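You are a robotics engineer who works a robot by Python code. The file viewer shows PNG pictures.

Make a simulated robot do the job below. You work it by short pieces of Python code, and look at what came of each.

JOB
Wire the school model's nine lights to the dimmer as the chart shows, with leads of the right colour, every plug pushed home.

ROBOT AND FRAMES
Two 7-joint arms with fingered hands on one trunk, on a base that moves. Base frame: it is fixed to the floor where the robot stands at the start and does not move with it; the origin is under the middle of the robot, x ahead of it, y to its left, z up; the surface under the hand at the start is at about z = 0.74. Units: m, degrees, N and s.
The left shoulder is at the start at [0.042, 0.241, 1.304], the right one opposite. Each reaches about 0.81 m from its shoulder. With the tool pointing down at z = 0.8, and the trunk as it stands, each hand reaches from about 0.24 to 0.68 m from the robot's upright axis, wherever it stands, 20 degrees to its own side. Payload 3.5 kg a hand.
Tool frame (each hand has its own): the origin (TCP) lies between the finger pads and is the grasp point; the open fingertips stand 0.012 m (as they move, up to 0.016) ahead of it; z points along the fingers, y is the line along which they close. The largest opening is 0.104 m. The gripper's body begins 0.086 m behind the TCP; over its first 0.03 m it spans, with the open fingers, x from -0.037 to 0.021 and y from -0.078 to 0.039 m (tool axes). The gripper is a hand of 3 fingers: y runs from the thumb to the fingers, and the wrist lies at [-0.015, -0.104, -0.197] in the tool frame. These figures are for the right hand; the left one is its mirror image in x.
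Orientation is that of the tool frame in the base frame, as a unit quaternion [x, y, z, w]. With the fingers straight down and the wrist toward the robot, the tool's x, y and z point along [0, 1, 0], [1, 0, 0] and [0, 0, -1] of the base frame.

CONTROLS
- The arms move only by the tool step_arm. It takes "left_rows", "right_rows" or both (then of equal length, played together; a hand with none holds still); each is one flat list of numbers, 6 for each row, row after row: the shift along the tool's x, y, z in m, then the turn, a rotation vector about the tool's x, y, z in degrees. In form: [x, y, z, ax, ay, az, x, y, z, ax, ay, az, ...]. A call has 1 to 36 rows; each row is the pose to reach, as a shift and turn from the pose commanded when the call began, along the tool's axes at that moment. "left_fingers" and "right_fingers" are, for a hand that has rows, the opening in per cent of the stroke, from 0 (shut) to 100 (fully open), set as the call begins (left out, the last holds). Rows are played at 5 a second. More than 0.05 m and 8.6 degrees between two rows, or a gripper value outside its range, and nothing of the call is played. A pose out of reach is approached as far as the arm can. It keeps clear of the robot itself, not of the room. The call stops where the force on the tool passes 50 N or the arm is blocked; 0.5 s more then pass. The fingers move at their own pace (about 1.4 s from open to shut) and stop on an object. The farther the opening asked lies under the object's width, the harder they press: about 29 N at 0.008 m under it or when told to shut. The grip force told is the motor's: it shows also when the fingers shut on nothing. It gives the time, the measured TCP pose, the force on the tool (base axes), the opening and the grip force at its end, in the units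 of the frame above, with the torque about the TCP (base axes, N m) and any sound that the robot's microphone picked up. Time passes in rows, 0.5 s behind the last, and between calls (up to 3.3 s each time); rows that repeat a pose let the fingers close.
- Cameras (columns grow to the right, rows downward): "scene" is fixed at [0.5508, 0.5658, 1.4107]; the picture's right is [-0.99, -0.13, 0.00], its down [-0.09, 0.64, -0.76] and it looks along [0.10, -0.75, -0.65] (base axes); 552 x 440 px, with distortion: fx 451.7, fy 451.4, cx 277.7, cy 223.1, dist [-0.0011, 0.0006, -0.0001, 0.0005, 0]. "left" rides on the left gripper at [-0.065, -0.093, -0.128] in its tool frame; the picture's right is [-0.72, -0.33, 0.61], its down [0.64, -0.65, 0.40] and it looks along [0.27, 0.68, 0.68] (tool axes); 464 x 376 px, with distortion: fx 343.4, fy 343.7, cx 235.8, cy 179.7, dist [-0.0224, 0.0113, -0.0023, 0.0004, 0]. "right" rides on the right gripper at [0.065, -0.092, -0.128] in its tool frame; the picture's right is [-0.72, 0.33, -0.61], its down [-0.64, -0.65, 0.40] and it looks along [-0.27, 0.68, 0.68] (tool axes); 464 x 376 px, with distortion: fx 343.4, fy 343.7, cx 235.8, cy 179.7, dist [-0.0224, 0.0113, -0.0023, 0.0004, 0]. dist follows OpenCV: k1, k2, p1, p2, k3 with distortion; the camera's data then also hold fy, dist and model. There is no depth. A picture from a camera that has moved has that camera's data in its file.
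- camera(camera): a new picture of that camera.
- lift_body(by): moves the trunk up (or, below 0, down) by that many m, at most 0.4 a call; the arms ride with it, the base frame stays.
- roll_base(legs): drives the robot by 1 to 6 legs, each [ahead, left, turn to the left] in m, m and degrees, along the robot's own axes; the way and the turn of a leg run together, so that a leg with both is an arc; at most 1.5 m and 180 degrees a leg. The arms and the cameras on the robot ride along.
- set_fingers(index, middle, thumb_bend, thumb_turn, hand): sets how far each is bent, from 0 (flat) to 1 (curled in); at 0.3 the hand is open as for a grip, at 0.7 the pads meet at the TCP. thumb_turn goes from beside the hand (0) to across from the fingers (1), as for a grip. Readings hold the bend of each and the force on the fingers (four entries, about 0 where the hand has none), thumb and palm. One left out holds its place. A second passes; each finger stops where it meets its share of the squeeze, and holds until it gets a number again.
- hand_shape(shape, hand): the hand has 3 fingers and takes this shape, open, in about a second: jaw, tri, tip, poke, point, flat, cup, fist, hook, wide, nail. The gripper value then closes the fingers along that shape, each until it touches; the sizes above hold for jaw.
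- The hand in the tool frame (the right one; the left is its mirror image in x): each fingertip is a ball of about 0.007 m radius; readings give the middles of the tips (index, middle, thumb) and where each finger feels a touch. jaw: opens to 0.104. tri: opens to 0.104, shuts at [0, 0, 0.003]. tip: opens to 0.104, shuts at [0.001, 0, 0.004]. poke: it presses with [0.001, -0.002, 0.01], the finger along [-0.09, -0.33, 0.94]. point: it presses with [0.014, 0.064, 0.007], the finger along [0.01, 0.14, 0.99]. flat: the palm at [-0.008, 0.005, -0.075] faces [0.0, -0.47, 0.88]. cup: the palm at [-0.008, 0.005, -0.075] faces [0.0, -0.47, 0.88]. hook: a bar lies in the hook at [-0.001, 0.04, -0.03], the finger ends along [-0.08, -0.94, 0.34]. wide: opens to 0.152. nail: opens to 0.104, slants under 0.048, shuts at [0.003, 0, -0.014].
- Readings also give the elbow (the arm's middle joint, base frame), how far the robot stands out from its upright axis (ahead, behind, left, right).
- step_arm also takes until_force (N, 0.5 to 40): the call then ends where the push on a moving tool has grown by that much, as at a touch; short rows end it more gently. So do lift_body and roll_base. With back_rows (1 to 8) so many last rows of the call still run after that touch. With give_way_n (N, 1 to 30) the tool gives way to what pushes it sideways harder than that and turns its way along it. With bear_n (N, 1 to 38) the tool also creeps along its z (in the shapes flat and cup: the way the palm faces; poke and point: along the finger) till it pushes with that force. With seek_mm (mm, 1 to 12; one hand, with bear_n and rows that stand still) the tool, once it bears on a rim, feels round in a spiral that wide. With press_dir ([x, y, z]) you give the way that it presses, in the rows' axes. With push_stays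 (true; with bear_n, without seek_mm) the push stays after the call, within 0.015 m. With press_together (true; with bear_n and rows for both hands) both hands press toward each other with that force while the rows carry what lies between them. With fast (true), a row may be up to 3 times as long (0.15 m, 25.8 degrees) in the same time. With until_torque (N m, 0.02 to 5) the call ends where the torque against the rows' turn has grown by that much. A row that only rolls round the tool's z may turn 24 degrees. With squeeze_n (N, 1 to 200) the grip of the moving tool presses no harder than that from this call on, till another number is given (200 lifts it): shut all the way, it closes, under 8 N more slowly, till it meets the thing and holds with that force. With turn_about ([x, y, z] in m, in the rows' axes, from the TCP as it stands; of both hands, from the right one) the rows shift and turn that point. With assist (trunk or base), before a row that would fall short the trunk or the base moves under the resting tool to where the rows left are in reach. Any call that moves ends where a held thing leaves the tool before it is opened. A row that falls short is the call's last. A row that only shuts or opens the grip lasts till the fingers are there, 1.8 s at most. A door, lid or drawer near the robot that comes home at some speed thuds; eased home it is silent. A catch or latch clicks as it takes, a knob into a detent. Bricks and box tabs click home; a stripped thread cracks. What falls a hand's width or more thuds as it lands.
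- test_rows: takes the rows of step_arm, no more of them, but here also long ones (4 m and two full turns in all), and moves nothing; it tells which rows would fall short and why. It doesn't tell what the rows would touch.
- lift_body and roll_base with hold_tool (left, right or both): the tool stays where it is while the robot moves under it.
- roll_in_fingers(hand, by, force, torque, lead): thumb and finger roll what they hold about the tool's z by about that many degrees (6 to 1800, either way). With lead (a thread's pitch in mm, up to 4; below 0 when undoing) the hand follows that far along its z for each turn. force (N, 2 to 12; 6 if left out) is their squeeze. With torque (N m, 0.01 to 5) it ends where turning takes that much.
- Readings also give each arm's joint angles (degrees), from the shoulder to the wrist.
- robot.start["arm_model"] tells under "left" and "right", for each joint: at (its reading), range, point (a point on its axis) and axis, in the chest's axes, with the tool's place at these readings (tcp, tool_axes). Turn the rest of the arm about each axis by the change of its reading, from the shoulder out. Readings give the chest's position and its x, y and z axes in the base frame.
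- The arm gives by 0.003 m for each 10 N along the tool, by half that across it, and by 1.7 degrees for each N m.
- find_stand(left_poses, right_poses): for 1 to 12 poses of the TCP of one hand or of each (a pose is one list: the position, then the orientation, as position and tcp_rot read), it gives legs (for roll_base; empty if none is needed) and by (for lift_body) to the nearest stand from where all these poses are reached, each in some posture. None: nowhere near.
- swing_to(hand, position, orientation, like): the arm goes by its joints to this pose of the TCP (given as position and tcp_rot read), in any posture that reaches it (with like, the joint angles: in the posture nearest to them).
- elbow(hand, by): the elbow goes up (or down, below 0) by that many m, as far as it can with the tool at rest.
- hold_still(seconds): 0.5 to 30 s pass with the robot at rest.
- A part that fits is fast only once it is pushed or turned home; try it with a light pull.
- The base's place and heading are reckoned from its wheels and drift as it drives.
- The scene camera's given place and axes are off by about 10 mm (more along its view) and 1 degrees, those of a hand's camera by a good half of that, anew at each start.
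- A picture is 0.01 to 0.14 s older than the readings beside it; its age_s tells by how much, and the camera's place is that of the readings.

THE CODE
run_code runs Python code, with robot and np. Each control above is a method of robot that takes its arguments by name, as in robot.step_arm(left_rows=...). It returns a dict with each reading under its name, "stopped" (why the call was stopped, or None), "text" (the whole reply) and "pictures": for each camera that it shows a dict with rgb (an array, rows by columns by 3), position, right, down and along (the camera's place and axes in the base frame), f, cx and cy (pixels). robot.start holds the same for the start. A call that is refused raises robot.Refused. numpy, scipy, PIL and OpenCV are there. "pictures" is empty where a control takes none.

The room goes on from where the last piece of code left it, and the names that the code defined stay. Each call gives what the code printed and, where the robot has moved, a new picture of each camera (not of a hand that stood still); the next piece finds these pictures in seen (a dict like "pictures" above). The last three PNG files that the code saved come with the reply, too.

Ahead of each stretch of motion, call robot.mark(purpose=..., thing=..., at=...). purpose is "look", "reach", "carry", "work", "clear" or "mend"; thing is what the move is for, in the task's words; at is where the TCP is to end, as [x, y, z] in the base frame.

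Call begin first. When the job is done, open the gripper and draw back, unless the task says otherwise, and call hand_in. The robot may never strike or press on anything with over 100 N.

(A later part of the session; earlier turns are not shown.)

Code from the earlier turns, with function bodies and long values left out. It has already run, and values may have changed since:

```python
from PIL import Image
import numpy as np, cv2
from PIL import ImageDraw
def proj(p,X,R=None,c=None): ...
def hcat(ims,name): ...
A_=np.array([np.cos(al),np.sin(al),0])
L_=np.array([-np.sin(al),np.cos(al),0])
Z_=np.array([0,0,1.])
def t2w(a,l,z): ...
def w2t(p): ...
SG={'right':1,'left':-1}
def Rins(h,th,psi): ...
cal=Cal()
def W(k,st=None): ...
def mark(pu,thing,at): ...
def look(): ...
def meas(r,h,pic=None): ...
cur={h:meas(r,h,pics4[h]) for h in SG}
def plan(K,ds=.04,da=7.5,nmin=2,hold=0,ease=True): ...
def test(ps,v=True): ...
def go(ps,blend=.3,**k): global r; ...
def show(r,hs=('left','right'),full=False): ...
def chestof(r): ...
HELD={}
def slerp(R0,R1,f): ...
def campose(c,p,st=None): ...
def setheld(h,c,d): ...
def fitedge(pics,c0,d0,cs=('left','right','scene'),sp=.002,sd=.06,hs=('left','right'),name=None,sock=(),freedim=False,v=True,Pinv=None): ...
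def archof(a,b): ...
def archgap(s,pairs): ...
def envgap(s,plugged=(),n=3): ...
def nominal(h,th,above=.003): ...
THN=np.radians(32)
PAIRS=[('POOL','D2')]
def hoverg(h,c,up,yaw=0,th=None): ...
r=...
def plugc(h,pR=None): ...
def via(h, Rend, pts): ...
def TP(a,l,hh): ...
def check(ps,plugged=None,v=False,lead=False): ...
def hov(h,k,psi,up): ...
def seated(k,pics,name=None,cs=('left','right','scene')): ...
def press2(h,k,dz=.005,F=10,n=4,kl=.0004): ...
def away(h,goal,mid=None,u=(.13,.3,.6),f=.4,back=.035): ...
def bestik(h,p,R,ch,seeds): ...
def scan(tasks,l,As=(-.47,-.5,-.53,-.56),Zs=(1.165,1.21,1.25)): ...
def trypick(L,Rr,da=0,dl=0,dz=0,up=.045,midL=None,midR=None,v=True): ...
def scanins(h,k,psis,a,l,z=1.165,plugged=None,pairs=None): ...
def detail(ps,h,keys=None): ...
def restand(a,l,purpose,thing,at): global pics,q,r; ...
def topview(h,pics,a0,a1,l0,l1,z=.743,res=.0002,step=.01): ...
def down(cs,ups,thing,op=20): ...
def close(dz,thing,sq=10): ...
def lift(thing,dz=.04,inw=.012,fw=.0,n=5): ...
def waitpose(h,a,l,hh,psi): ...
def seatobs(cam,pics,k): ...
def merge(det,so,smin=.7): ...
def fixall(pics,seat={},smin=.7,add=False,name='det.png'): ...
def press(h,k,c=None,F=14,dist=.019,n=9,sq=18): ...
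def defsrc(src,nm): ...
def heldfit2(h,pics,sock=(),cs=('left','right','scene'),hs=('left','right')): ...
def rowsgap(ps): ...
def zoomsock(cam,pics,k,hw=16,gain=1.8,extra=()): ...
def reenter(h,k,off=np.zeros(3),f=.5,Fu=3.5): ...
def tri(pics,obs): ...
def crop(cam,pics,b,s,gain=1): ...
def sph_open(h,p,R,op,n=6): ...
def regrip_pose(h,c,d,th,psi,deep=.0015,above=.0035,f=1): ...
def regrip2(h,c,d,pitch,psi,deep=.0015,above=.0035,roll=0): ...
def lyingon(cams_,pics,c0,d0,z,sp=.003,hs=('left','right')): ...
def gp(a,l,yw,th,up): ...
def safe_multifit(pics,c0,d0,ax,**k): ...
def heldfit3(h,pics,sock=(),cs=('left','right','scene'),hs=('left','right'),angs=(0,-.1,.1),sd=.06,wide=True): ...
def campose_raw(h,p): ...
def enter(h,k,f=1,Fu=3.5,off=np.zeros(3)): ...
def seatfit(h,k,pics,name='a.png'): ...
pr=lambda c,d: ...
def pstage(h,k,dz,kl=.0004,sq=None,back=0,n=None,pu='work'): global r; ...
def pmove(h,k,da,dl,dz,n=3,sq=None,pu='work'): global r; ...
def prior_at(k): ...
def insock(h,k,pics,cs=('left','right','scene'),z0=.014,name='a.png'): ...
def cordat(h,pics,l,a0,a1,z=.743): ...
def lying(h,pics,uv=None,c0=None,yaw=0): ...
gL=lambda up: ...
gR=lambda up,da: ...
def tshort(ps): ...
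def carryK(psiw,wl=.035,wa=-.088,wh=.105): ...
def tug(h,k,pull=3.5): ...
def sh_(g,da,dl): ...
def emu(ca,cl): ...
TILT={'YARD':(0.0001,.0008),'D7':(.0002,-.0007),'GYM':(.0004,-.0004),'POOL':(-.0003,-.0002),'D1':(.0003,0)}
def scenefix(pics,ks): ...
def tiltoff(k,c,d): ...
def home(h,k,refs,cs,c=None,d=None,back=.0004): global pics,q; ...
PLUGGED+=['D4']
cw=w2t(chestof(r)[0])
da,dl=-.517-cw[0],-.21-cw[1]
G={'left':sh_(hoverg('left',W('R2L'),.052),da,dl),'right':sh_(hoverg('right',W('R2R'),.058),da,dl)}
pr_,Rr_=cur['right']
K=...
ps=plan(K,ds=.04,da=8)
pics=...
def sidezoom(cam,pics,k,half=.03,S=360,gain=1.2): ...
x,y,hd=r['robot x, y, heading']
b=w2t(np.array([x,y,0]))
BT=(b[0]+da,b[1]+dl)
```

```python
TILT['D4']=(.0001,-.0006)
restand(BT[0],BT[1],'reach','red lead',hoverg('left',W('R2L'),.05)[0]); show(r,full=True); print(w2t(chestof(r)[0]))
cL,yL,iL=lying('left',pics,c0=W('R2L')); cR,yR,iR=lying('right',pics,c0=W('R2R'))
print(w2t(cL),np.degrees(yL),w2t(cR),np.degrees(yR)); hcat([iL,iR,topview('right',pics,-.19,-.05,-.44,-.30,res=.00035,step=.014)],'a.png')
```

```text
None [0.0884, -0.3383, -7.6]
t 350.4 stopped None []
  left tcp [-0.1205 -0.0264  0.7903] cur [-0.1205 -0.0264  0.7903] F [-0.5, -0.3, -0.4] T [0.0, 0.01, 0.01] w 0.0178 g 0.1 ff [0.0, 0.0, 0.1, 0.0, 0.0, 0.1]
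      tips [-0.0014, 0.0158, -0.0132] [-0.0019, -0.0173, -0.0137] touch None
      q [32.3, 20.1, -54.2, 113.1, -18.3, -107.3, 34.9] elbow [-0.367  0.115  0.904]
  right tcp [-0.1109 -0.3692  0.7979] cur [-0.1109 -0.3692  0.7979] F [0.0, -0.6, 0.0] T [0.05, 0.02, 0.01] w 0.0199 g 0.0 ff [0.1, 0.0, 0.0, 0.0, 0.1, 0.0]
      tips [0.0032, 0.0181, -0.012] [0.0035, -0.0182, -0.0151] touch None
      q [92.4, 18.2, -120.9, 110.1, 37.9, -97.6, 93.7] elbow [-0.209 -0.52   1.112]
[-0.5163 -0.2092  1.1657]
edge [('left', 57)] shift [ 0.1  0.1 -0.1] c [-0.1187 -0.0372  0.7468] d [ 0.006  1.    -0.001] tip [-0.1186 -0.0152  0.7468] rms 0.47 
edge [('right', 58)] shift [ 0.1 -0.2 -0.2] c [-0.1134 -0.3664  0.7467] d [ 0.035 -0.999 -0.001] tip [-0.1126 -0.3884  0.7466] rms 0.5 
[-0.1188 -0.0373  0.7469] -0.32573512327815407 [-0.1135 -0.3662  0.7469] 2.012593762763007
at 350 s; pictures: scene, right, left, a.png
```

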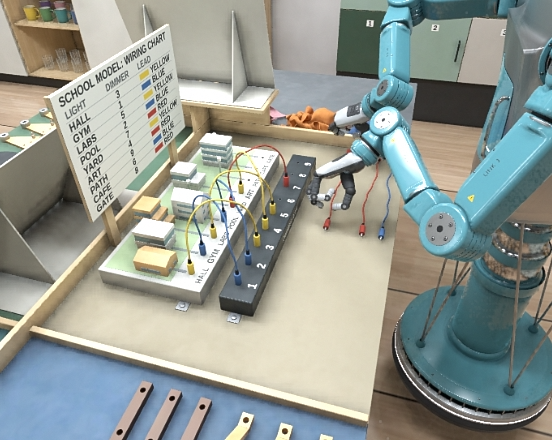

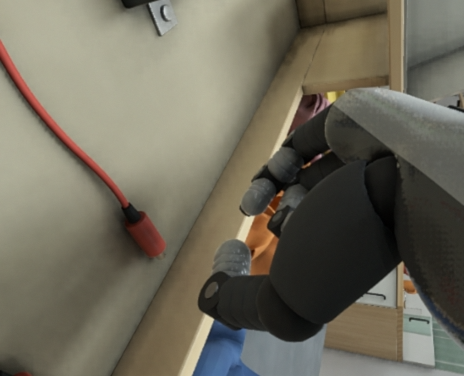

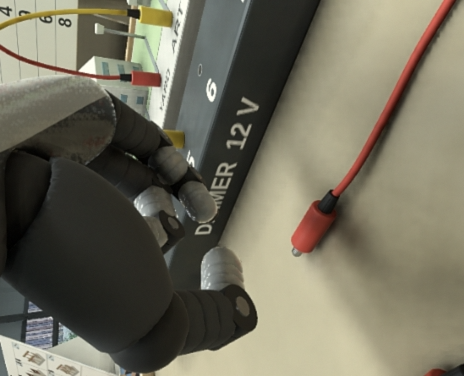

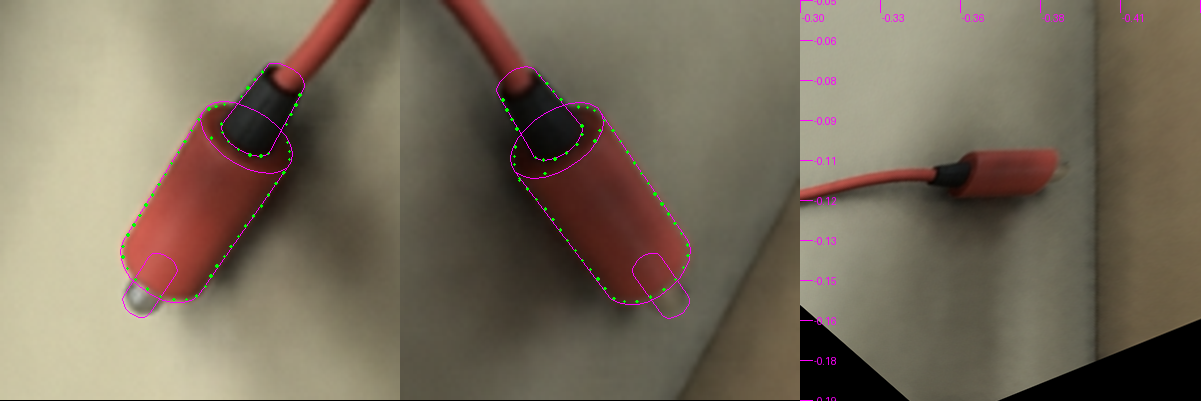

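```python
down({'left':(cL-.001*L_,yL),'right':(cR+.001*L_,yR)},{'left':-.003,'right':-.0033},'red lead',op=20)
Fz={h:r[h+'_ft_force'][2] for h in SG}
if max(Fz.values())<9:
    close({h:float(np.clip((3.5-Fz[h])/2000,0,.002)) for h in SG},'grip red plugs')
    q,pics=look(); ims=[]
    for h in SG:
        HELD[h]=nominal(h,THN,.004); HELD[h]['c'][2]-=.0005
        heldfit3(h,pics,cs=(h,),wide=False); ims+=fitedge.ims
    hcat(ims,'a.png')
scanins('right','PATH',(55,62,70,78,86),-.516,-.21); scanins('left','D9',(15,25,35,45,55),-.516,-.21)
```

```text
9 rows: every row is in reach
t 352.4 stopped None []
  left tcp [-0.1178 -0.0313  0.7374] cur [-0.1188 -0.0314  0.7368] F [0.1, 0.7, 2.3] T [-0.02, 0.0, 0.03] w 0.0197 g 0.1 ff [1.5, 0.1, 0.1, 0.1, 1.0, 0.0]
      tips [-0.0037, 0.0169, -0.0133] [-0.0021, -0.0192, -0.0144] touch [[-0.0064, 0.0132, -0.0061], None, [-0.0078, -0.0144, -0.0068]]
  right tcp [-0.1127 -0.373   0.738 ] cur [-0.1133 -0.3721  0.7365] F [0.4, 0.5, 0.2] T [-0.04, 0.0, 0.0] w 0.02 g 0.1 ff [0.8, 0.0, 0.0, 0.1, 0.0, 0.1]
      tips [0.0027, 0.0176, -0.0128] [0.0035, -0.0182, -0.0151] touch [[0.0059, 0.0133, -0.0059], None, None]
t 353.7 stopped None []
  right tcp [-0.1126 -0.3731  0.7373] cur [-0.1133 -0.3721  0.7349] F [1.0, -0.2, 3.6] T [0.03, -0.03, -0.02] w 0.0106 g 9.7 ff [9.1, 0.1, 0.0, 0.0, 8.3, 0.0]
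      tips [0.0025, 0.0117, -0.0156] [0.0029, -0.0126, -0.016] touch [[0.0025, 0.0067, -0.0099], None, [0.0019, -0.0068, -0.0111]]
  left tcp [-0.1182 -0.0311  0.7376] cur [-0.1188 -0.0314  0.7362] F [0.1, -0.6, 3.6] T [-0.07, -0.01, -0.02] w 0.01 g 10.1 ff [9.3, 0.1, 0.1, 0.1, 7.7, 0.0]
      tips [-0.0024, 0.0112, -0.0137] [-0.0036, -0.013, -0.0161] touch [[-0.0019, 0.0054, -0.0094], None, [-0.0023, -0.0081, -0.0116]]
score 12.2 edge [('right', 21)] shift [-0.   0.1  0. ] c [-0.1141 -0.363   0.7433] d [ 0.035 -0.993 -0.117] tip [-0.1133 -0.3848  0.7408] rms 0.74 
   in tool [  3.3  -0.5 -12. ] [-0.78  -0.     0.625] lean 38.7 pt-p [0. 0. 0.]
score 13.5 edge [('left', 23)] shift [-0.1 -0.1  0. ] c [-0.12   -0.041   0.7448] d [ 0.003  1.    -0.026] tip [-0.1199 -0.019   0.7443] rms 0.85 
   in tool [ -3.6  -1.1 -12.4] [ 0.834 -0.002  0.552] lean 33.5 pt-p [0. 0. 0.]
right PATH 55 margin 7 [ 48. -16. -39.  40. -41. -27. 131.] [(0.005, 'box1'), (0.025, 'D7'), (0.026, 'box0'), (0.038, 'box8')] [(0.016, 'YARD'), (0.047, 'ART')]
right PATH 62 margin 10 [ 49. -13. -39.  41. -27. -21. 116.] [(0.005, 'box1'), (0.027, 'box0'), (0.029, 'D7'), (0.033, 'box8')] [(0.022, 'YARD'), (0.049, 'ART')]
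right PATH 70 margin 14 [ 53.  -9. -47.  39.  -3. -15. 100.] [(0.005, 'box1'), (0.028, 'box8'), (0.028, 'box0'), (0.033, 'D7')] [(0.032, 'YARD'), (0.051, 'ART')]
right PATH 78 margin 17 [ 62.  -6. -71.  32.  34.  -5.  87.] [(0.005, 'box1'), (0.023, 'box8'), (0.03, 'box0'), (0.031, 'box7')] [(0.042, 'YARD'), (0.053, 'ART')]
right PATH 86 margin 9 [  71.  -13. -116.   11.   29.   16.  135.] [(0.005, 'box1'), (0.02, 'box8'), (0.025, 'box7'), (0.032, 'box0')] [(0.048, 'YARD'), (0.054, 'ART')]
left D9 15 margin 8 [ 32. -15. -49.  64. -57. -78. 154.] [(0.005, 'box0'), (0.043, 'box12'), (0.049, 'D7'), (0.054, 'box1')] [(0.054, 'YARD'), (0.149, 'ART')]
left D9 25 margin 14 [ 28.  -9. -48.  74. -54. -69. 145.] [(0.005, 'box0'), (0.043, 'box12'), (0.047, 'D7'), (0.049, 'box1')] [(0.052, 'YARD'), (0.143, 'ART')]
left D9 35 margin 19 [ 26.  -4. -47.  81. -48. -60. 137.] [(0.005, 'box0'), (0.043, 'box12'), (0.044, 'box1'), (0.047, 'D7')] [(0.05, 'YARD'), (0.138, 'ART')]
left D9 45 margin 25 [ 26.   2. -46.  85. -39. -51. 129.] [(0.005, 'box0'), (0.036, 'D7'), (0.039, 'box1'), (0.043, 'box12')] [(0.039, 'YARD'), (0.135, 'ART')]
left D9 55 margin 30 [ 28.   7. -47.  87. -27. -43. 121.] [(0.005, 'box0'), (0.027, 'D7'), (0.036, 'box1'), (0.043, 'box12')] [(0.029, 'YARD'), (0.134, 'ART')]
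at 354 s; pictures: scene, right, left, a.png
```

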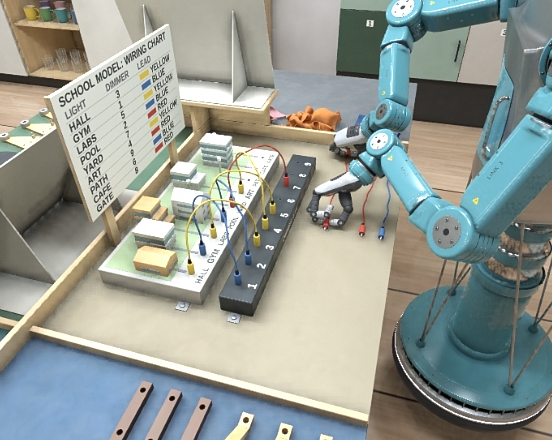

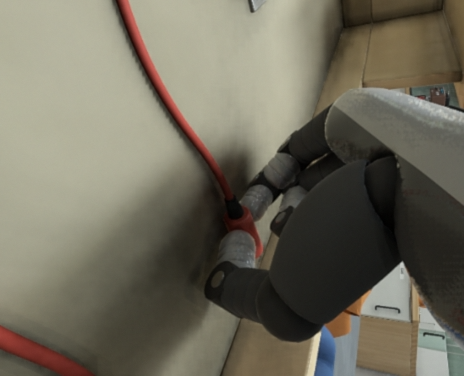

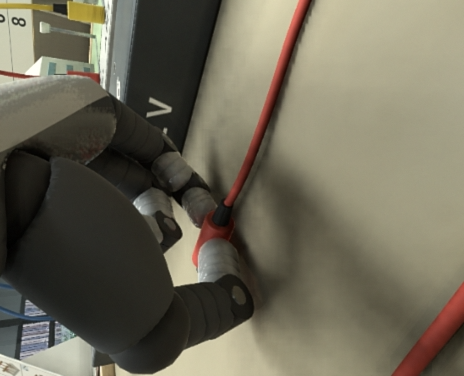

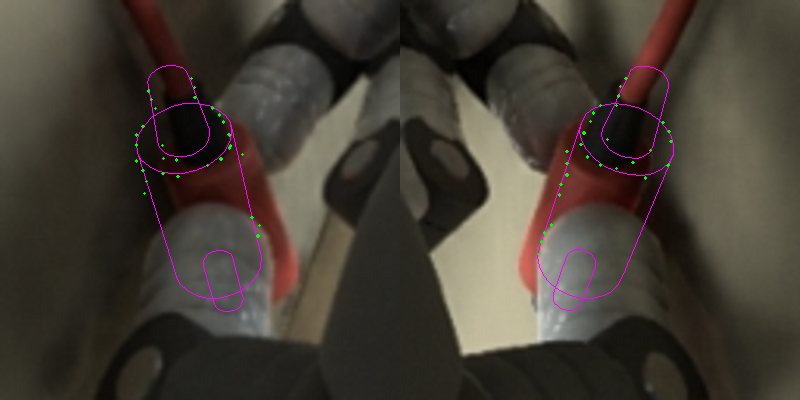

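```python
cR,RR=hov('right','PATH',66,.010); cL,RL=waitpose('left',-.09,-.092,.10,42)
c0L=plugc('left',cur['left']); c0R=plugc('right',cur['right'])
K={'right':via('right',RR,[(.12,c0R+.03*Z_+.006*L_,0),(.38,TP(-.07,-.325,.045),.33),(.64,TP(.03,-.24,.068),.77),(.86,TP(.085,-.142,.052),1),(1,cR,1)]),
   'left':via('left',RL,[(.12,c0L+.03*Z_-.004*L_,0),(.38,TP(-.115,-.052,.04),.33),(.64,TP(-.105,-.075,.08),.77),(1,cL,1)])}
ps=plan(K,ds=.04,da=8); check(ps,v=True); print(tshort(ps))
```

```text
27 rows; hand gap [0.05  0.048 0.046 0.043 0.042 0.044 0.046 0.049 0.052 0.057 0.062 0.072 0.082 0.093 0.106 0.119 0.127 0.13  0.129 0.117 0.107 0.098 0.088 0.08  0.073 0.069
 0.065] joint margin 13.2
    right env [((0.003, 0), 'box12'), ((0.024, 26), 'box1'), ((0.03, 26), 'box8')] arch [((0.034, 25), 'YARD'), ((0.046, 26), 'ART')]
    left env [((0.005, 0), 'box12'), ((0.025, 0), 'box0'), ((0.077, 0), 'D5')] arch [((0.079, 8), 'LABS'), ((0.08, 26), 'YARD')]
    boot spread [0.28  0.278 0.276 0.273 0.27  0.266 0.262 0.256 0.25  0.243 0.236 0.228 0.219 0.211 0.205 0.201 0.198 0.193 0.19  0.19  0.191 0.192 0.194 0.196 0.198 0.199
 0.2  ]
['every row is in reach']
at 354 s; pictures: scene
```

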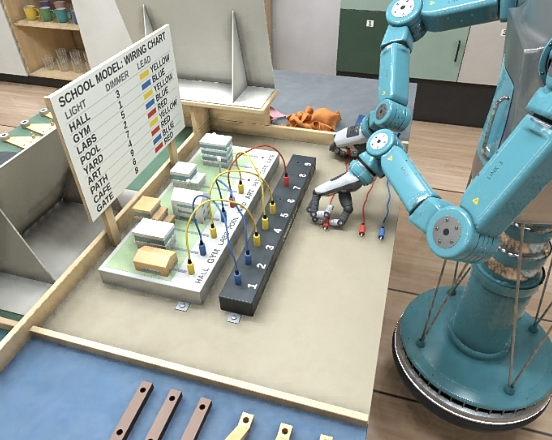

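```python
mark('carry','red lead to PATH',ps['right'][-1][0]); go(ps); show(r,full=True)
q,pics=look(); cal.lying=[k for k in cal.lying if not k.startswith('R2')]; cal.used=list(PLUGGED)+['PATH']
REF={'right':['ART','YARD'],'left':['D7','ART','YARD']}
so=fixall(pics,REF,add=True); hcat([o['im'] for c in so for o in so[c].values() if o],'b.png')
c2,d2=heldfit3('right',pics,sock=['PATH']); hcat(fitedge.ims,'a.png'); print(w2t(W('PATH')))
```

```text
t 359.6 stopped None []
  left tcp [-0.0848 -0.0956  0.873 ] cur [-0.0842 -0.096   0.8725] F [0.3, 0.7, 0.3] T [-0.02, -0.03, 0.0] w 0.008 g 4.3 ff [3.5, 0.0, 0.0, 0.0, 3.6, 0.0]
      tips [-0.0042, 0.0109, -0.0144] [-0.0031, -0.0136, -0.0147] touch [[-0.0042, 0.0049, -0.0136], None, [-0.0047, -0.008, -0.0146]]
      q [3.1, 12.9, -27.9, 128.8, -25.1, -60.9, 103.5] elbow [-0.501  0.085  0.863]
  right tcp [ 0.099  -0.1056  0.804 ] cur [ 0.1003 -0.1055  0.8043] F [1.1, 0.7, -0.4] T [0.0, 0.0, -0.01] w 0.0076 g 4.4 ff [4.2, 0.1, 0.0, 0.0, 4.1, 0.1]
      tips [0.004, 0.0099, -0.0142] [0.0019, -0.0132, -0.0145] touch [[0.0027, 0.0048, -0.0138], None, [0.0034, -0.0081, -0.0141]]
      q [64.9, -1.3, -83.6, 47.8, -9.8, -26.6, 148.4] elbow [-0.248 -0.417  0.993]
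right ART off [ 0.3 -0.7] d [ 0.022 -0.048 -0.999]
right YARD off [ 0.  -0.6] d [-0.007 -0.055 -0.998]
left D7 off [ 0.5 -1.7] d [-0.023  0.062 -0.998]
left ART off [ 0.7 -1.1] d [ 0.013 -0.041 -0.999]
left YARD off [ 1.  -0.6] d [ 0.013 -0.05  -0.999]
T [ 0.6849 -0.2088 -0.1342] [('left', array([-0.37,  0.21]), array([0.25, 0.41])), ('right', array([0.81, 0.71]), array([0.02, 0.23]))]
left ['CAFE', 'D8', 'D9', 'D7', 'ART', 'YARD'] [ 0.3  0.3 -0.6]
right ['ART', 'YARD'] [-0.3 -0.2 -0.5]
score 87.0 edge [('left', 30), ('right', 41), ('scene', 29)] shift [ 0. -0. -0.] c [ 0.0965 -0.1104  0.8082] d [-0.012 -0.041 -0.999] tip [ 0.0962 -0.1113  0.7863] rms 0.44 
   in tool [-0.7 -1.6 -8.6] [-0.87   0.005  0.494] lean 29.6 pt-p [-0.6 -0.1 -0. ]
[ 0.097  -0.1118  0.779 ]
at 360 s; pictures: scene, right, left, det.png, b.png, a.png
```

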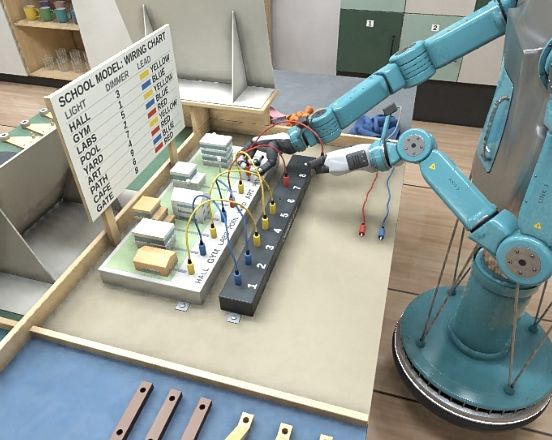

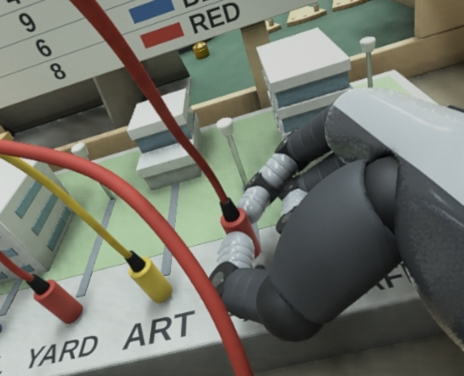

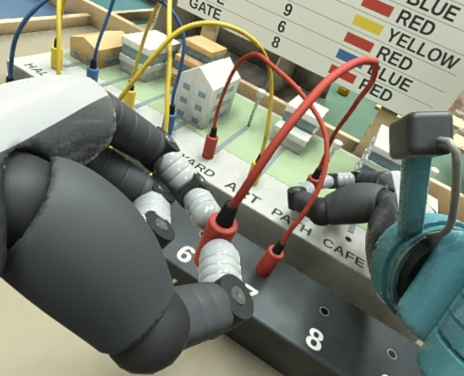

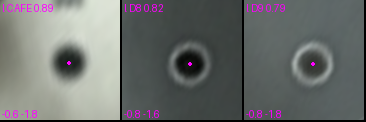

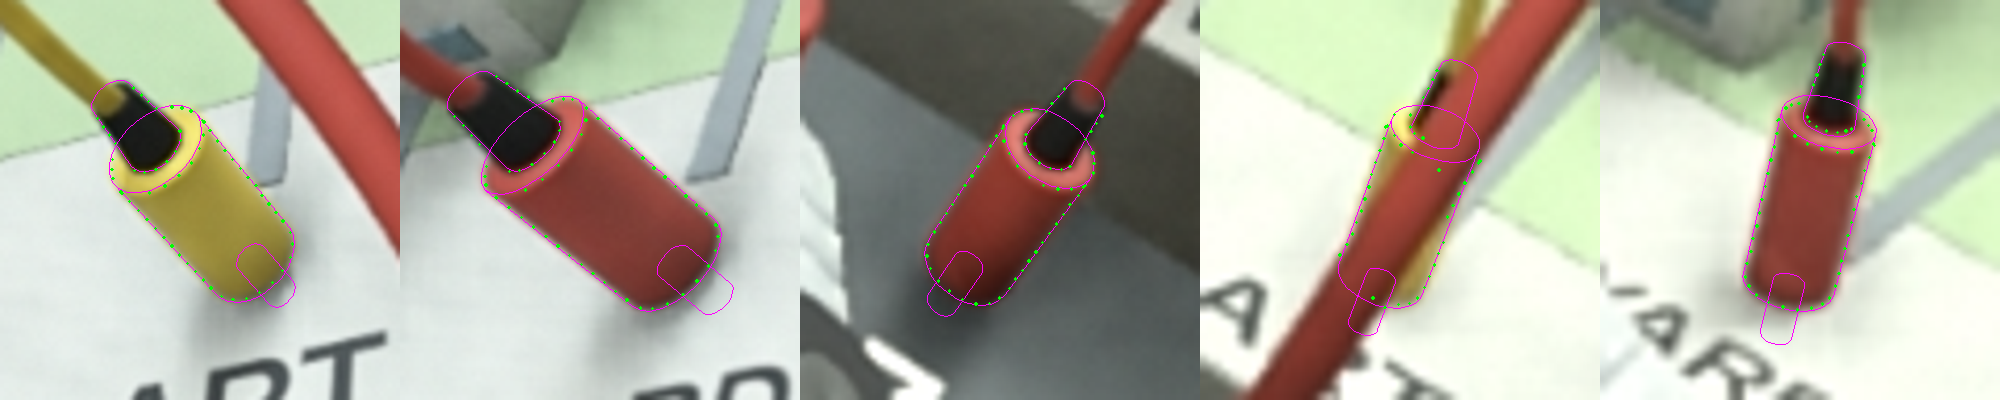

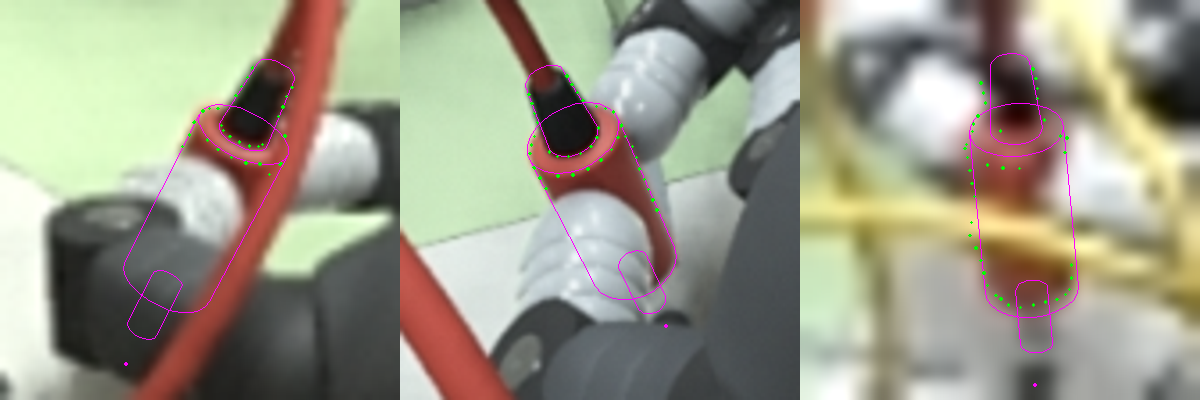

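```python
setheld('right',c2,d2)
enter('right','PATH',f=.8)
REF={'right':['ART','YARD'],'left':['D7','YARD']}
q,pics=look(); so=fixall(pics,REF,name=None)
c2,d2=insock('right','PATH',pics,z0=.018,name=None); im1=list(fitedge.ims)
c_,d_=heldfit3('right',pics,sock=['PATH'],wide=False); hcat(im1,'a.png')
```

```text
t 361.8 stopped stopped in row 7 (right hand): the force on the tool changed by as much as was asked; the commanded pose now lies on the row's line, as far along as the tool got []
  right tcp [ 0.1011 -0.106   0.7927] cur [ 0.1015 -0.1054  0.7927] F [-0.1, -0.2, 0.9] T [0.01, 0.03, 0.02] w 0.0076 g 8.0 ff [7.3, 0.1, 0.1, 0.1, 7.2, 0.0]
      tips [0.0028, 0.01, -0.0135] [0.0035, -0.013, -0.0148] touch [[0.0015, 0.0047, -0.0105], None, [0.002, -0.0082, -0.011]]
tip rel socket [-0.2 -0.3 -4.6]
right ART off [1.4 2.8] d [ 0.013 -0.052 -0.999]
right YARD off [1.  3.5] d [-0.021 -0.069 -0.997]
left D7 off [0.1 0.3] d [-0.018  0.059 -0.998]
left YARD off [-0.7  0.5] d [ 0.015 -0.048 -0.999]
left ['D8', 'D9', 'D7', 'YARD'] [ 0.2 -0.3  0.2]
right ['ART', 'YARD'] [ 0.1 -1.4 -1.7]
score 88.2 edge [('left', 26), ('right', 42), ('scene', 34)] shift [ 0.  0. -0.] c [ 0.0979 -0.1126  0.7976] d [-0.038  0.028 -0.999] tip [ 0.097  -0.112   0.7756] rms 0.49 
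    proud mm 5.8 off [ 0.9 -0.9]
score 90.0 edge [('left', 26), ('right', 43), ('scene', 35)] shift [ 0.  0. -0.] c [ 0.0981 -0.1126  0.7977] d [-0.019  0.027 -0.999] tip [ 0.0977 -0.1121  0.7757] rms 0.48 
   in tool [ 0.3 -0.2 -9.4] [-0.855 -0.021  0.517] lean 31.2 pt-p [-2.   0.8 -0.1]
at 362 s; pictures: scene, right, a.png
```

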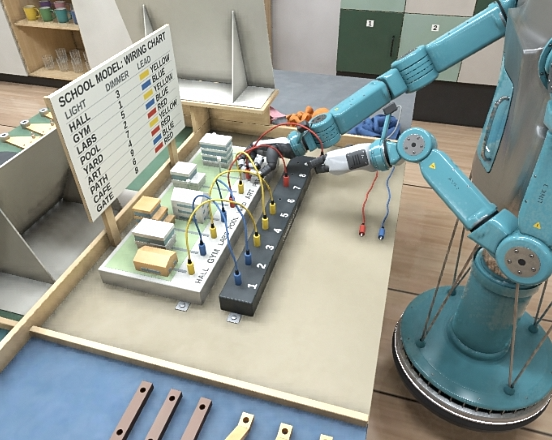

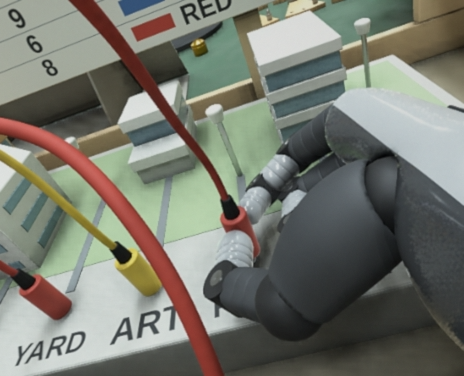

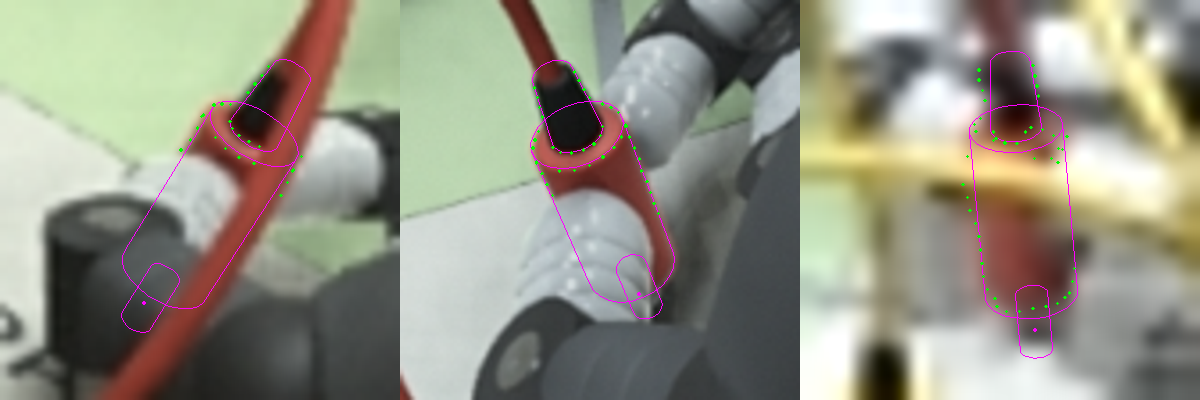

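```python
ok,c2,d2=home('right','PATH',REF,('left','right','scene'),c2,d2,back=.0004)
```

```text
stage None False F [-0.5 -0.7  7.5] tcp [ 0.1004 -0.1045  0.7903] g 15.0 [12.5, 0.0] [[0.0024, 0.0046, -0.0116], None, [0.0015, -0.0084, -0.0109]]
right ART off [ 0.1 -0.7] d [-0.034  0.082 -0.996]
right YARD off [-1.   0.6] d [ 0.    -0.046 -0.999]
left D7 off [0.1 0.3] d [-0.018  0.06  -0.998]
left YARD off [-0.7  0.5] d [ 0.015 -0.049 -0.999]
left ['D8', 'D9', 'D7', 'YARD'] [ 0.1 -0.3  0.2]
right ['ART', 'YARD'] [ 2.5  1.9 -2.3]
score 78.7 edge [('left', 20), ('right', 44), ('scene', 30)] shift [ 0.1 -0.  -0.1] c [ 0.0973 -0.109   0.7948] d [-0.042 -0.044 -0.998] tip [ 0.0964 -0.1099  0.7729] rms 0.7 
    proud mm 3.0 off [0.3 2.8]
  stage None True F [-0.2  0.9  9.6] tcp [ 0.1003 -0.1039  0.7844] g 19.2 [16.8, 0.0] [[0.0031, 0.0048, -0.0106], None, [0.0031, -0.006, -0.011]]
right ART off [0.9 0.1] d [ 0.021 -0.049 -0.999]
right YARD off [0.8 0.3] d [-0.005 -0.052 -0.999]
left D7 off [ 1.9 -0.4] d [-0.022  0.06  -0.998]
left YARD off [2.6 1. ] d [ 0.012 -0.05  -0.999]
left ['D8', 'D7', 'YARD'] [ 0.2  0.3 -1.1]
right ['ART', 'YARD'] [-0.3  0.3 -0.5]
score 97.9 edge [('left', 34), ('right', 48), ('scene', 31)] shift [ 0.  0. -0.] c [ 0.0971 -0.1111  0.7909] d [-0.012 -0.051 -0.999] tip [ 0.0969 -0.1123  0.7689] rms 0.48 
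    proud mm -1.0 off [0.2 0.6]
at 364 s; pictures: scene, right, a.png
```

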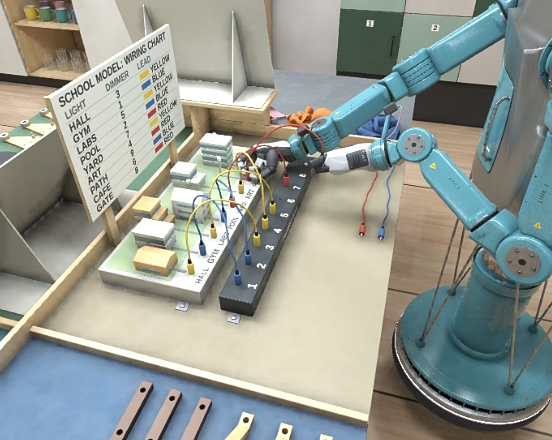

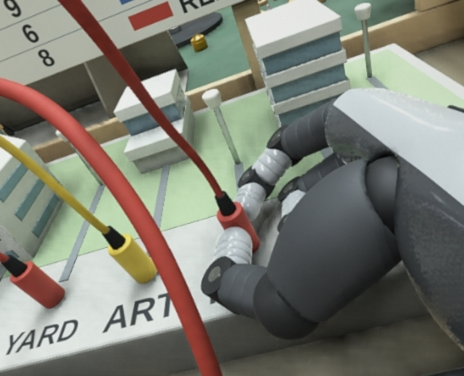

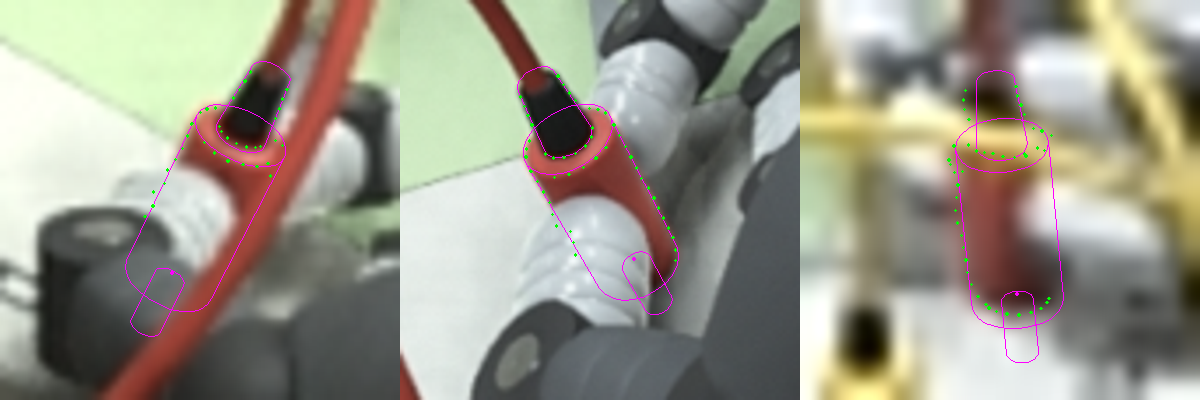

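```python
held=tug('right','PATH'); print(held)
PLUGGED+=['PATH']; cal.used=list(PLUGGED)+['D9']
q,pics=look(); fixall(pics,{'left':['D7','YARD']},name=None)
c,d=heldfit3('left',pics,cs=('left',)); setheld('left',c,d); hcat(fitedge.ims,'c.png')
p,R=cur['right']; wp=t2w(-.03,-.365,.86); Rw=Rins('right',np.radians(40),np.radians(68)); cD,RD=hov('left','D9',40,.010)
K={'right':[(.14,p-.0015*Z_,R),(.32,p-.035*R[:,2],R),(.75,wp,Rw),(1,wp,Rw)],
   'left':[(.35,*cur['left'])]+via('left',RD,[(.66,TP(-.065,-.177,.09),.6),(.84,TP(-.012,-.22,.06),1),(1,cD,1)])}
ps=plan(K,ds=.04,da=8,nmin=21,ease=False); check(ps)
if held and test(ps):
    mark('carry','red plug to dimmer 9',ps['left'][-1][0]); go(ps,right_fingers=19); show(r,full=True)
    q,pics=look(); so=fixall(pics,{},name='det.png',smin=.62)
    insock('right','PATH',pics,name='b.png')
    c,d=heldfit3('left',pics,sock=['D9']); hcat(fitedge.ims,'a.png'); print(w2t(W('D9')))
```

```text
tug F [-1.4  2.  -7.2]  []
True
left D7 off [ 1.2 -0.3] d [-0.022  0.063 -0.998]
left YARD off [1.9 1.3] d [ 0.012 -0.047 -0.999]
left ['D8', 'D7', 'YARD'] [ 0.7  0.2 -1.1]
score 40.2 edge [('left', 46)] shift [ 0.  0. -0.] c [-0.0898 -0.09    0.8785] d [-0.038  0.012 -0.999] tip [-0.0907 -0.0898  0.8565] rms 0.58 
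   in tool [-1.  -1.  -9.7] [ 0.867 -0.016  0.499] lean 29.9 pt-p [0.8 0.6 0.8]
22 rows; hand gap 0.067 joint margin 15.1
    right env [((-0.001, 0), 'PATH'), ((0.007, 2), 'box1'), ((0.029, 0), 'box0')] arch [((0.032, 0), 'YARD'), ((0.05, 0), 'ART')]
    left env [((0.024, 21), 'box0'), ((0.046, 21), 'D7'), ((0.051, 21), 'box1')] arch [((0.045, 21), 'YARD'), ((0.087, 0), 'LABS')]
22 rows: every row is in reach
t 370.2 stopped None []
  left tcp [ 0.0065 -0.2295  0.8059] cur [ 0.0067 -0.2286  0.8055] F [0.4, 0.0, 0.2] T [0.01, 0.03, 0.0] w 0.0081 g 4.5 ff [3.8, 0.0, 0.0, 0.0, 3.7, 0.0]
      tips [-0.0042, 0.0109, -0.0144] [-0.0041, -0.013, -0.0146] touch [[-0.0039, 0.0048, -0.0134], None, [-0.004, -0.008, -0.0128]]
      q [27.6, 0.4, -49.3, 85.8, -43.0, -58.4, 134.9] elbow [-0.385  0.013  0.882]
  right tcp [-0.0304 -0.363   0.8607] cur [-0.0301 -0.3644  0.8602] F [0.4, -1.1, -0.4] T [0.0, -0.01, -0.01] w 0.0204 g 0.0 ff [0.0, 0.0, 0.0, 0.0, 0.0, 0.1]
      tips [0.0032, 0.0176, -0.013] [0.0013, -0.0176, -0.0148] touch None
      q [63.3, 58.0, -84.0, 114.8, 4.8, -37.1, 134.8] elbow [-0.346 -0.688  1.054]
left ['CAFE', 'GATE'] [-0.  -0.5 -0. ]
right ['CAFE', 'GATE'] [ 1.  -1.   0.5]
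score 85.9 edge [('left', 54), ('scene', 39)] shift [ 0.  0. -0.] c [ 0.0972 -0.1116  0.7929] d [-0.014 -0.005 -1.   ] tip [ 0.0969 -0.1117  0.7709] rms 0.38 
    proud mm 1.0 off [0.3 0.2]
score 87.3 edge [('left', 46), ('right', 47), ('scene', 7)] shift [ 0.  0. -0.] c [ 0.0007 -0.2243  0.8105] d [ 0.006  0.005 -1.   ] tip [ 0.0009 -0.2242  0.7885] rms 0.49 
   in tool [-0.7 -0.5 -8.9] [ 0.866 -0.008  0.5  ] lean 30.0 pt-p [-0.1 -0.3  0.3]
[ 0.    -0.224  0.779]
at 370 s; pictures: scene, right, left, det.png, b.png, a.png
```

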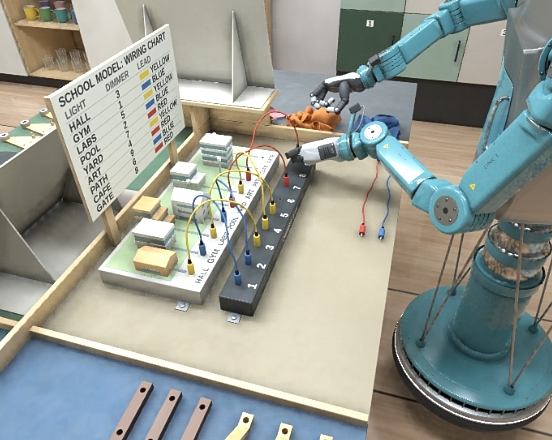

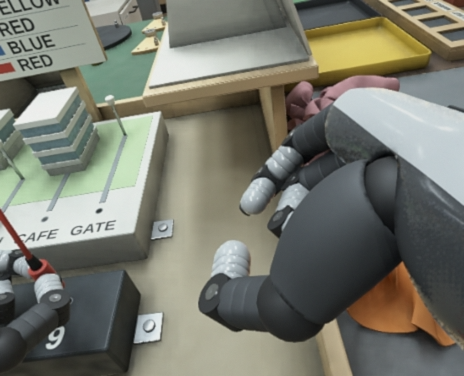

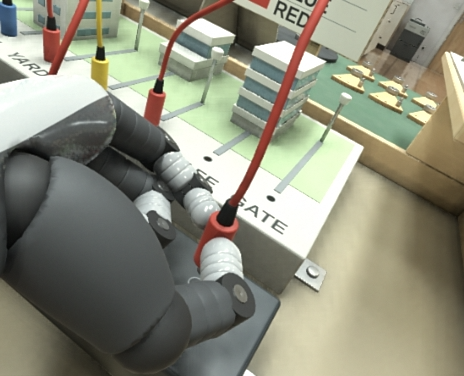

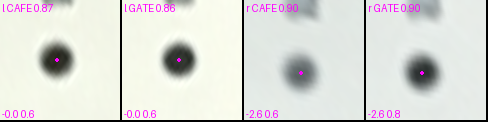

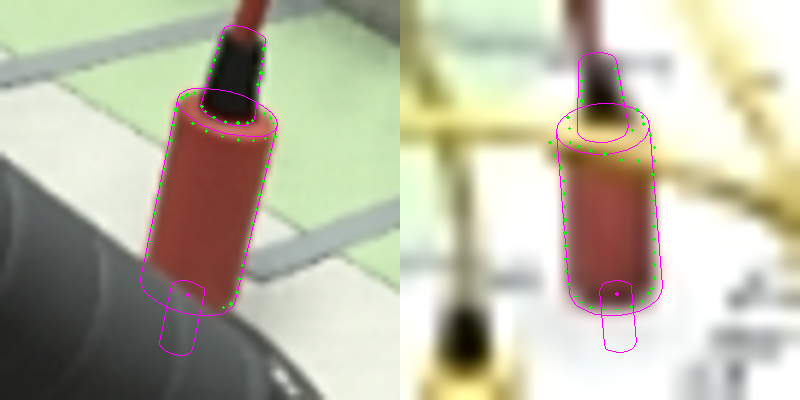

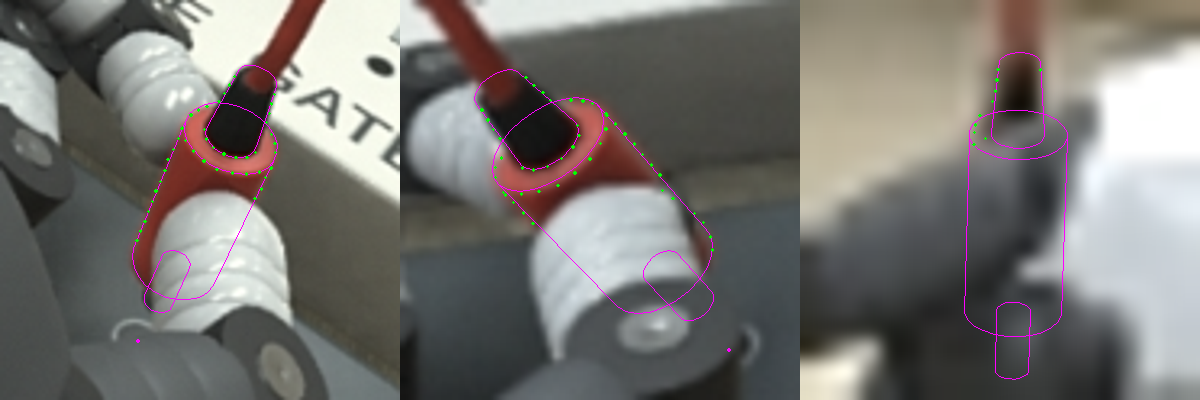

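```python
setheld('left',c+.0003*A_,d)
enter('left','D9')
q,pics=look(); so=fixall(pics,{},name=None)
c,d=insock('left','D9',pics,z0=.018,cs=('left','right'),name=None); im1=list(fitedge.ims)
c_,d_=heldfit3('left',pics,sock=['D9'],wide=False,cs=('left','right')); hcat(im1,'a.png')
```

```text
t 372.7 stopped stopped in row 8 (left hand): the force on the tool changed by as much as was asked; the commanded pose now lies on the row's line, as far along as the tool got []
  left tcp [ 0.0055 -0.2293  0.7932] cur [ 0.0056 -0.2286  0.7932] F [0.0, 1.2, 1.3] T [-0.02, -0.01, -0.02] w 0.0076 g 8.5 ff [7.6, 0.0, 0.0, 0.0, 7.0, 0.0]
      tips [-0.0027, 0.01, -0.013] [-0.0033, -0.013, -0.0145] touch [[-0.0002, 0.0052, -0.0093], None, [-0.0016, -0.0082, -0.0103]]
tip rel socket [-0.1 -0.4 -2.9]
left ['CAFE', 'GATE'] [-1.1  0.3 -0.9]
right ['CAFE', 'GATE'] [ 1.2 -0.8  0.3]
score 79.8 edge [('left', 46), ('right', 46)] shift [-0.  0. -0.] c [-0.0006 -0.2236  0.7978] d [ 0.031  0.002 -1.   ] tip [ 0.0001 -0.2235  0.7758] rms 0.59 
    proud mm 5.9 off [-0.6  0.4]
score 80.6 edge [('left', 46), ('right', 47)] shift [-0. -0. -0.] c [-0.0004 -0.2235  0.7978] d [ 0.041  0.006 -0.999] tip [ 0.0005 -0.2234  0.7758] rms 0.63 
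   in tool [-0.1  0.  -9.1] [0.854 0.031 0.52 ] lean 31.3 pt-p [ 1.2 -0.6 -0.5]
at 373 s; pictures: scene, left, a.png
```

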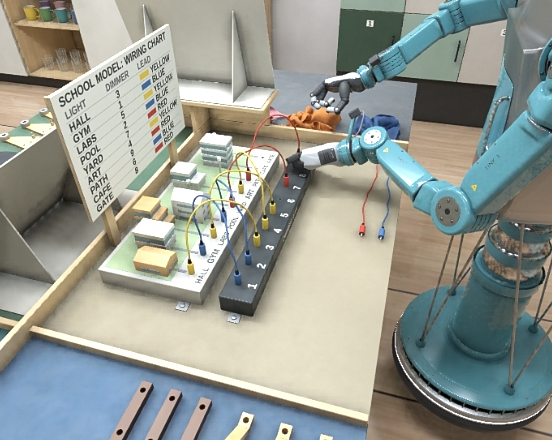

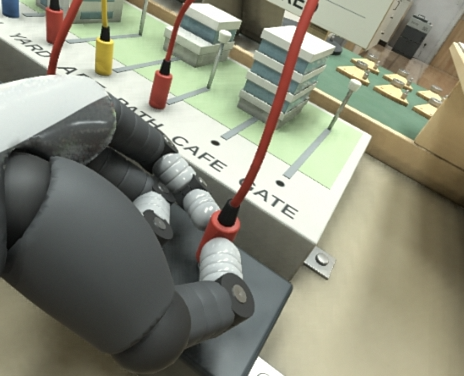

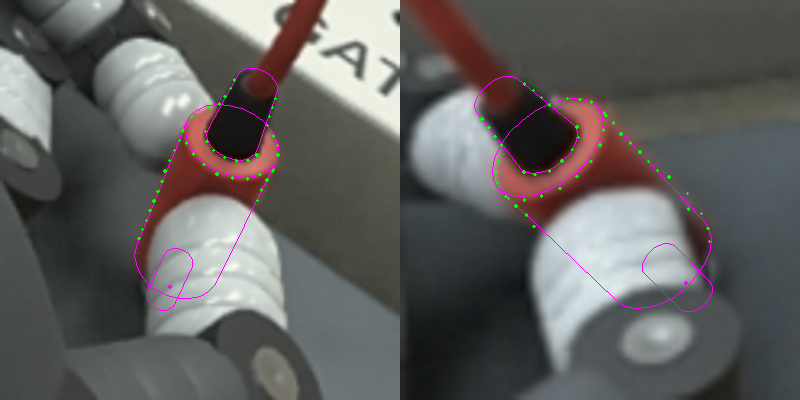

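```python
ok,c,d=home('left','D9',{},('left','right'),c,d,back=.0004)
```

```text
stage None False F [1.7 0.9 7.2] tcp [ 0.0065 -0.2283  0.7887] g 14.8 [14.9, 0.0] [[-0.0006, 0.0053, -0.0081], None, [-0.002, -0.0076, -0.009]]
left ['CAFE', 'GATE'] [ 0.5 -0.7  0.7]
right ['CAFE', 'GATE'] [ 1.2 -0.8  0.4]
score 84.4 edge [('left', 48), ('right', 46)] shift [-0. -0. -0.] c [ 0.0002 -0.2243  0.7958] d [-0.012  0.03  -0.999] tip [-0.     -0.2237  0.7738] rms 0.51 
    proud mm 4.0 off [ 0.2 -0.3]
  stage None False F [-0.5  0.3 11.6] tcp [ 0.0045 -0.2276  0.7817] g 19.3 [17.2, 1.9] [[-0.0045, 0.0052, -0.008], [0.0181, 0.0237, -0.0266], [-0.0021, -0.0079, -0.009]]
left ['CAFE', 'GATE'] [-0.1  0.3 -0. ]
right ['CAFE', 'GATE'] [ 0.6 -0.6  0.1]
score 85.4 edge [('left', 51), ('right', 51)] shift [0. 0. 0.] c [-0.0001 -0.2251  0.7941] d [ 0.017  0.073 -0.997] tip [ 0.0003 -0.2234  0.7722] rms 0.69 
    proud mm 2.3 off [-0.1 -1.1]
at 375 s; pictures: scene, left, a.png
```

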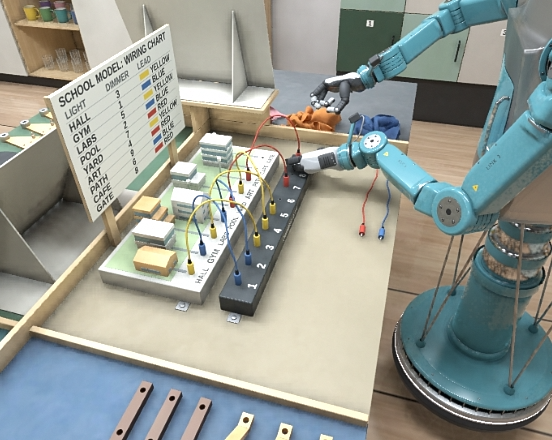

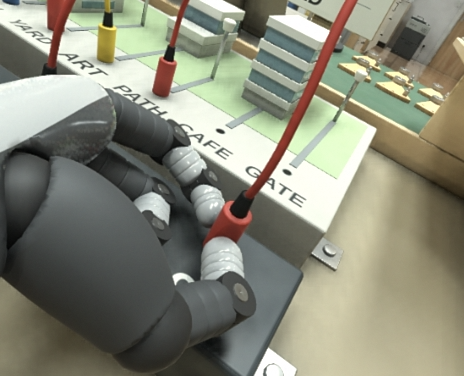

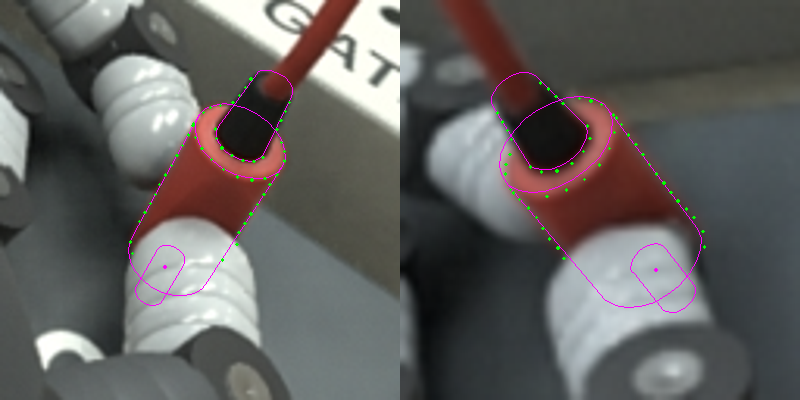

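```python
def regrip_in(h,k,c,d,psi,pitch=35,op=15,refs={},cs=('left','right','scene')):
    global q,pics
    p,R=cur[h]; pm=meas(r,h)[0]
    cv=c+.5*np.r_[(W(k)-c)[:2],0]
    g=regrip2(h,cv,-Z_,pitch,psi,deep=.002,above=.0062)
    s=sph_open(h,*g,op); print(envgap(s,PLUGGED),sorted(archgap(s,PAIRS))[:1],(w2t(g[0])-w2t(pm))*1e3)
    p1=np.r_[p[:2],pm[2]]
    ps={h:[(p1,R)]+[(p1+(g[0]-p1)*u,slerp(R,g[1],u)) for u in(.33,.66,1)]}
    mark('mend',f'regrip plug in {k}',g[0]); go(ps,blend=0,**{h+'_fingers':op}); show(r,(h,))
    q,pics=look(); fixall(pics,refs,name=None); c,d=insock(h,k,pics,cs=cs,z0=.015)
    pm=meas(r,h,pics[h])[0]; R=cur[h][1]; print('in tool',(R.T@(c-pm)*1e3).round(1),'tips',r[h+'_fingertips'])
    return c,d
c,d=regrip_in('left','D9',c,d,40,cs=('left','right'))
```

```text
[(0.011, 'box0'), (0.04, 'box1'), (0.044, 'D7')] [(0.045, 'YARD')] [ 2.2657 -1.293   7.9568]
t 376.3 stopped None []
  left tcp [ 0.0064 -0.2304  0.7886] cur [ 0.0067 -0.2289  0.7897] F [-0.4, 0.1, 0.0] T [-0.01, -0.03, -0.03] w 0.0154 g 0.1 ff [0.0, 0.0, 0.0, 0.0, 0.1, 0.0]
      tips [-0.0031, 0.0146, -0.0123] [-0.0027, -0.0148, -0.0146] touch None
left ['CAFE', 'GATE'] [ 0.5 -0.5  0.5]
right ['CAFE', 'GATE'] [ 0.2 -0.2  0.1]
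score 76.5 edge [('left', 45), ('right', 42)] shift [ 0.  0. -0.] c [-0.0004 -0.2249  0.7944] d [ 0.019  0.068 -0.997] tip [ 0.0001 -0.2234  0.7725] rms 0.54 
    proud mm 2.6 off [-0.4 -0.9]
in tool [ -0.1  -0.1 -10.3] tips [[-0.0031, 0.0146, -0.0123], [0.0093, -0.0027, -0.0531], [-0.0027, -0.0148, -0.0146]]
at 376 s; pictures: scene, left, a.png
```

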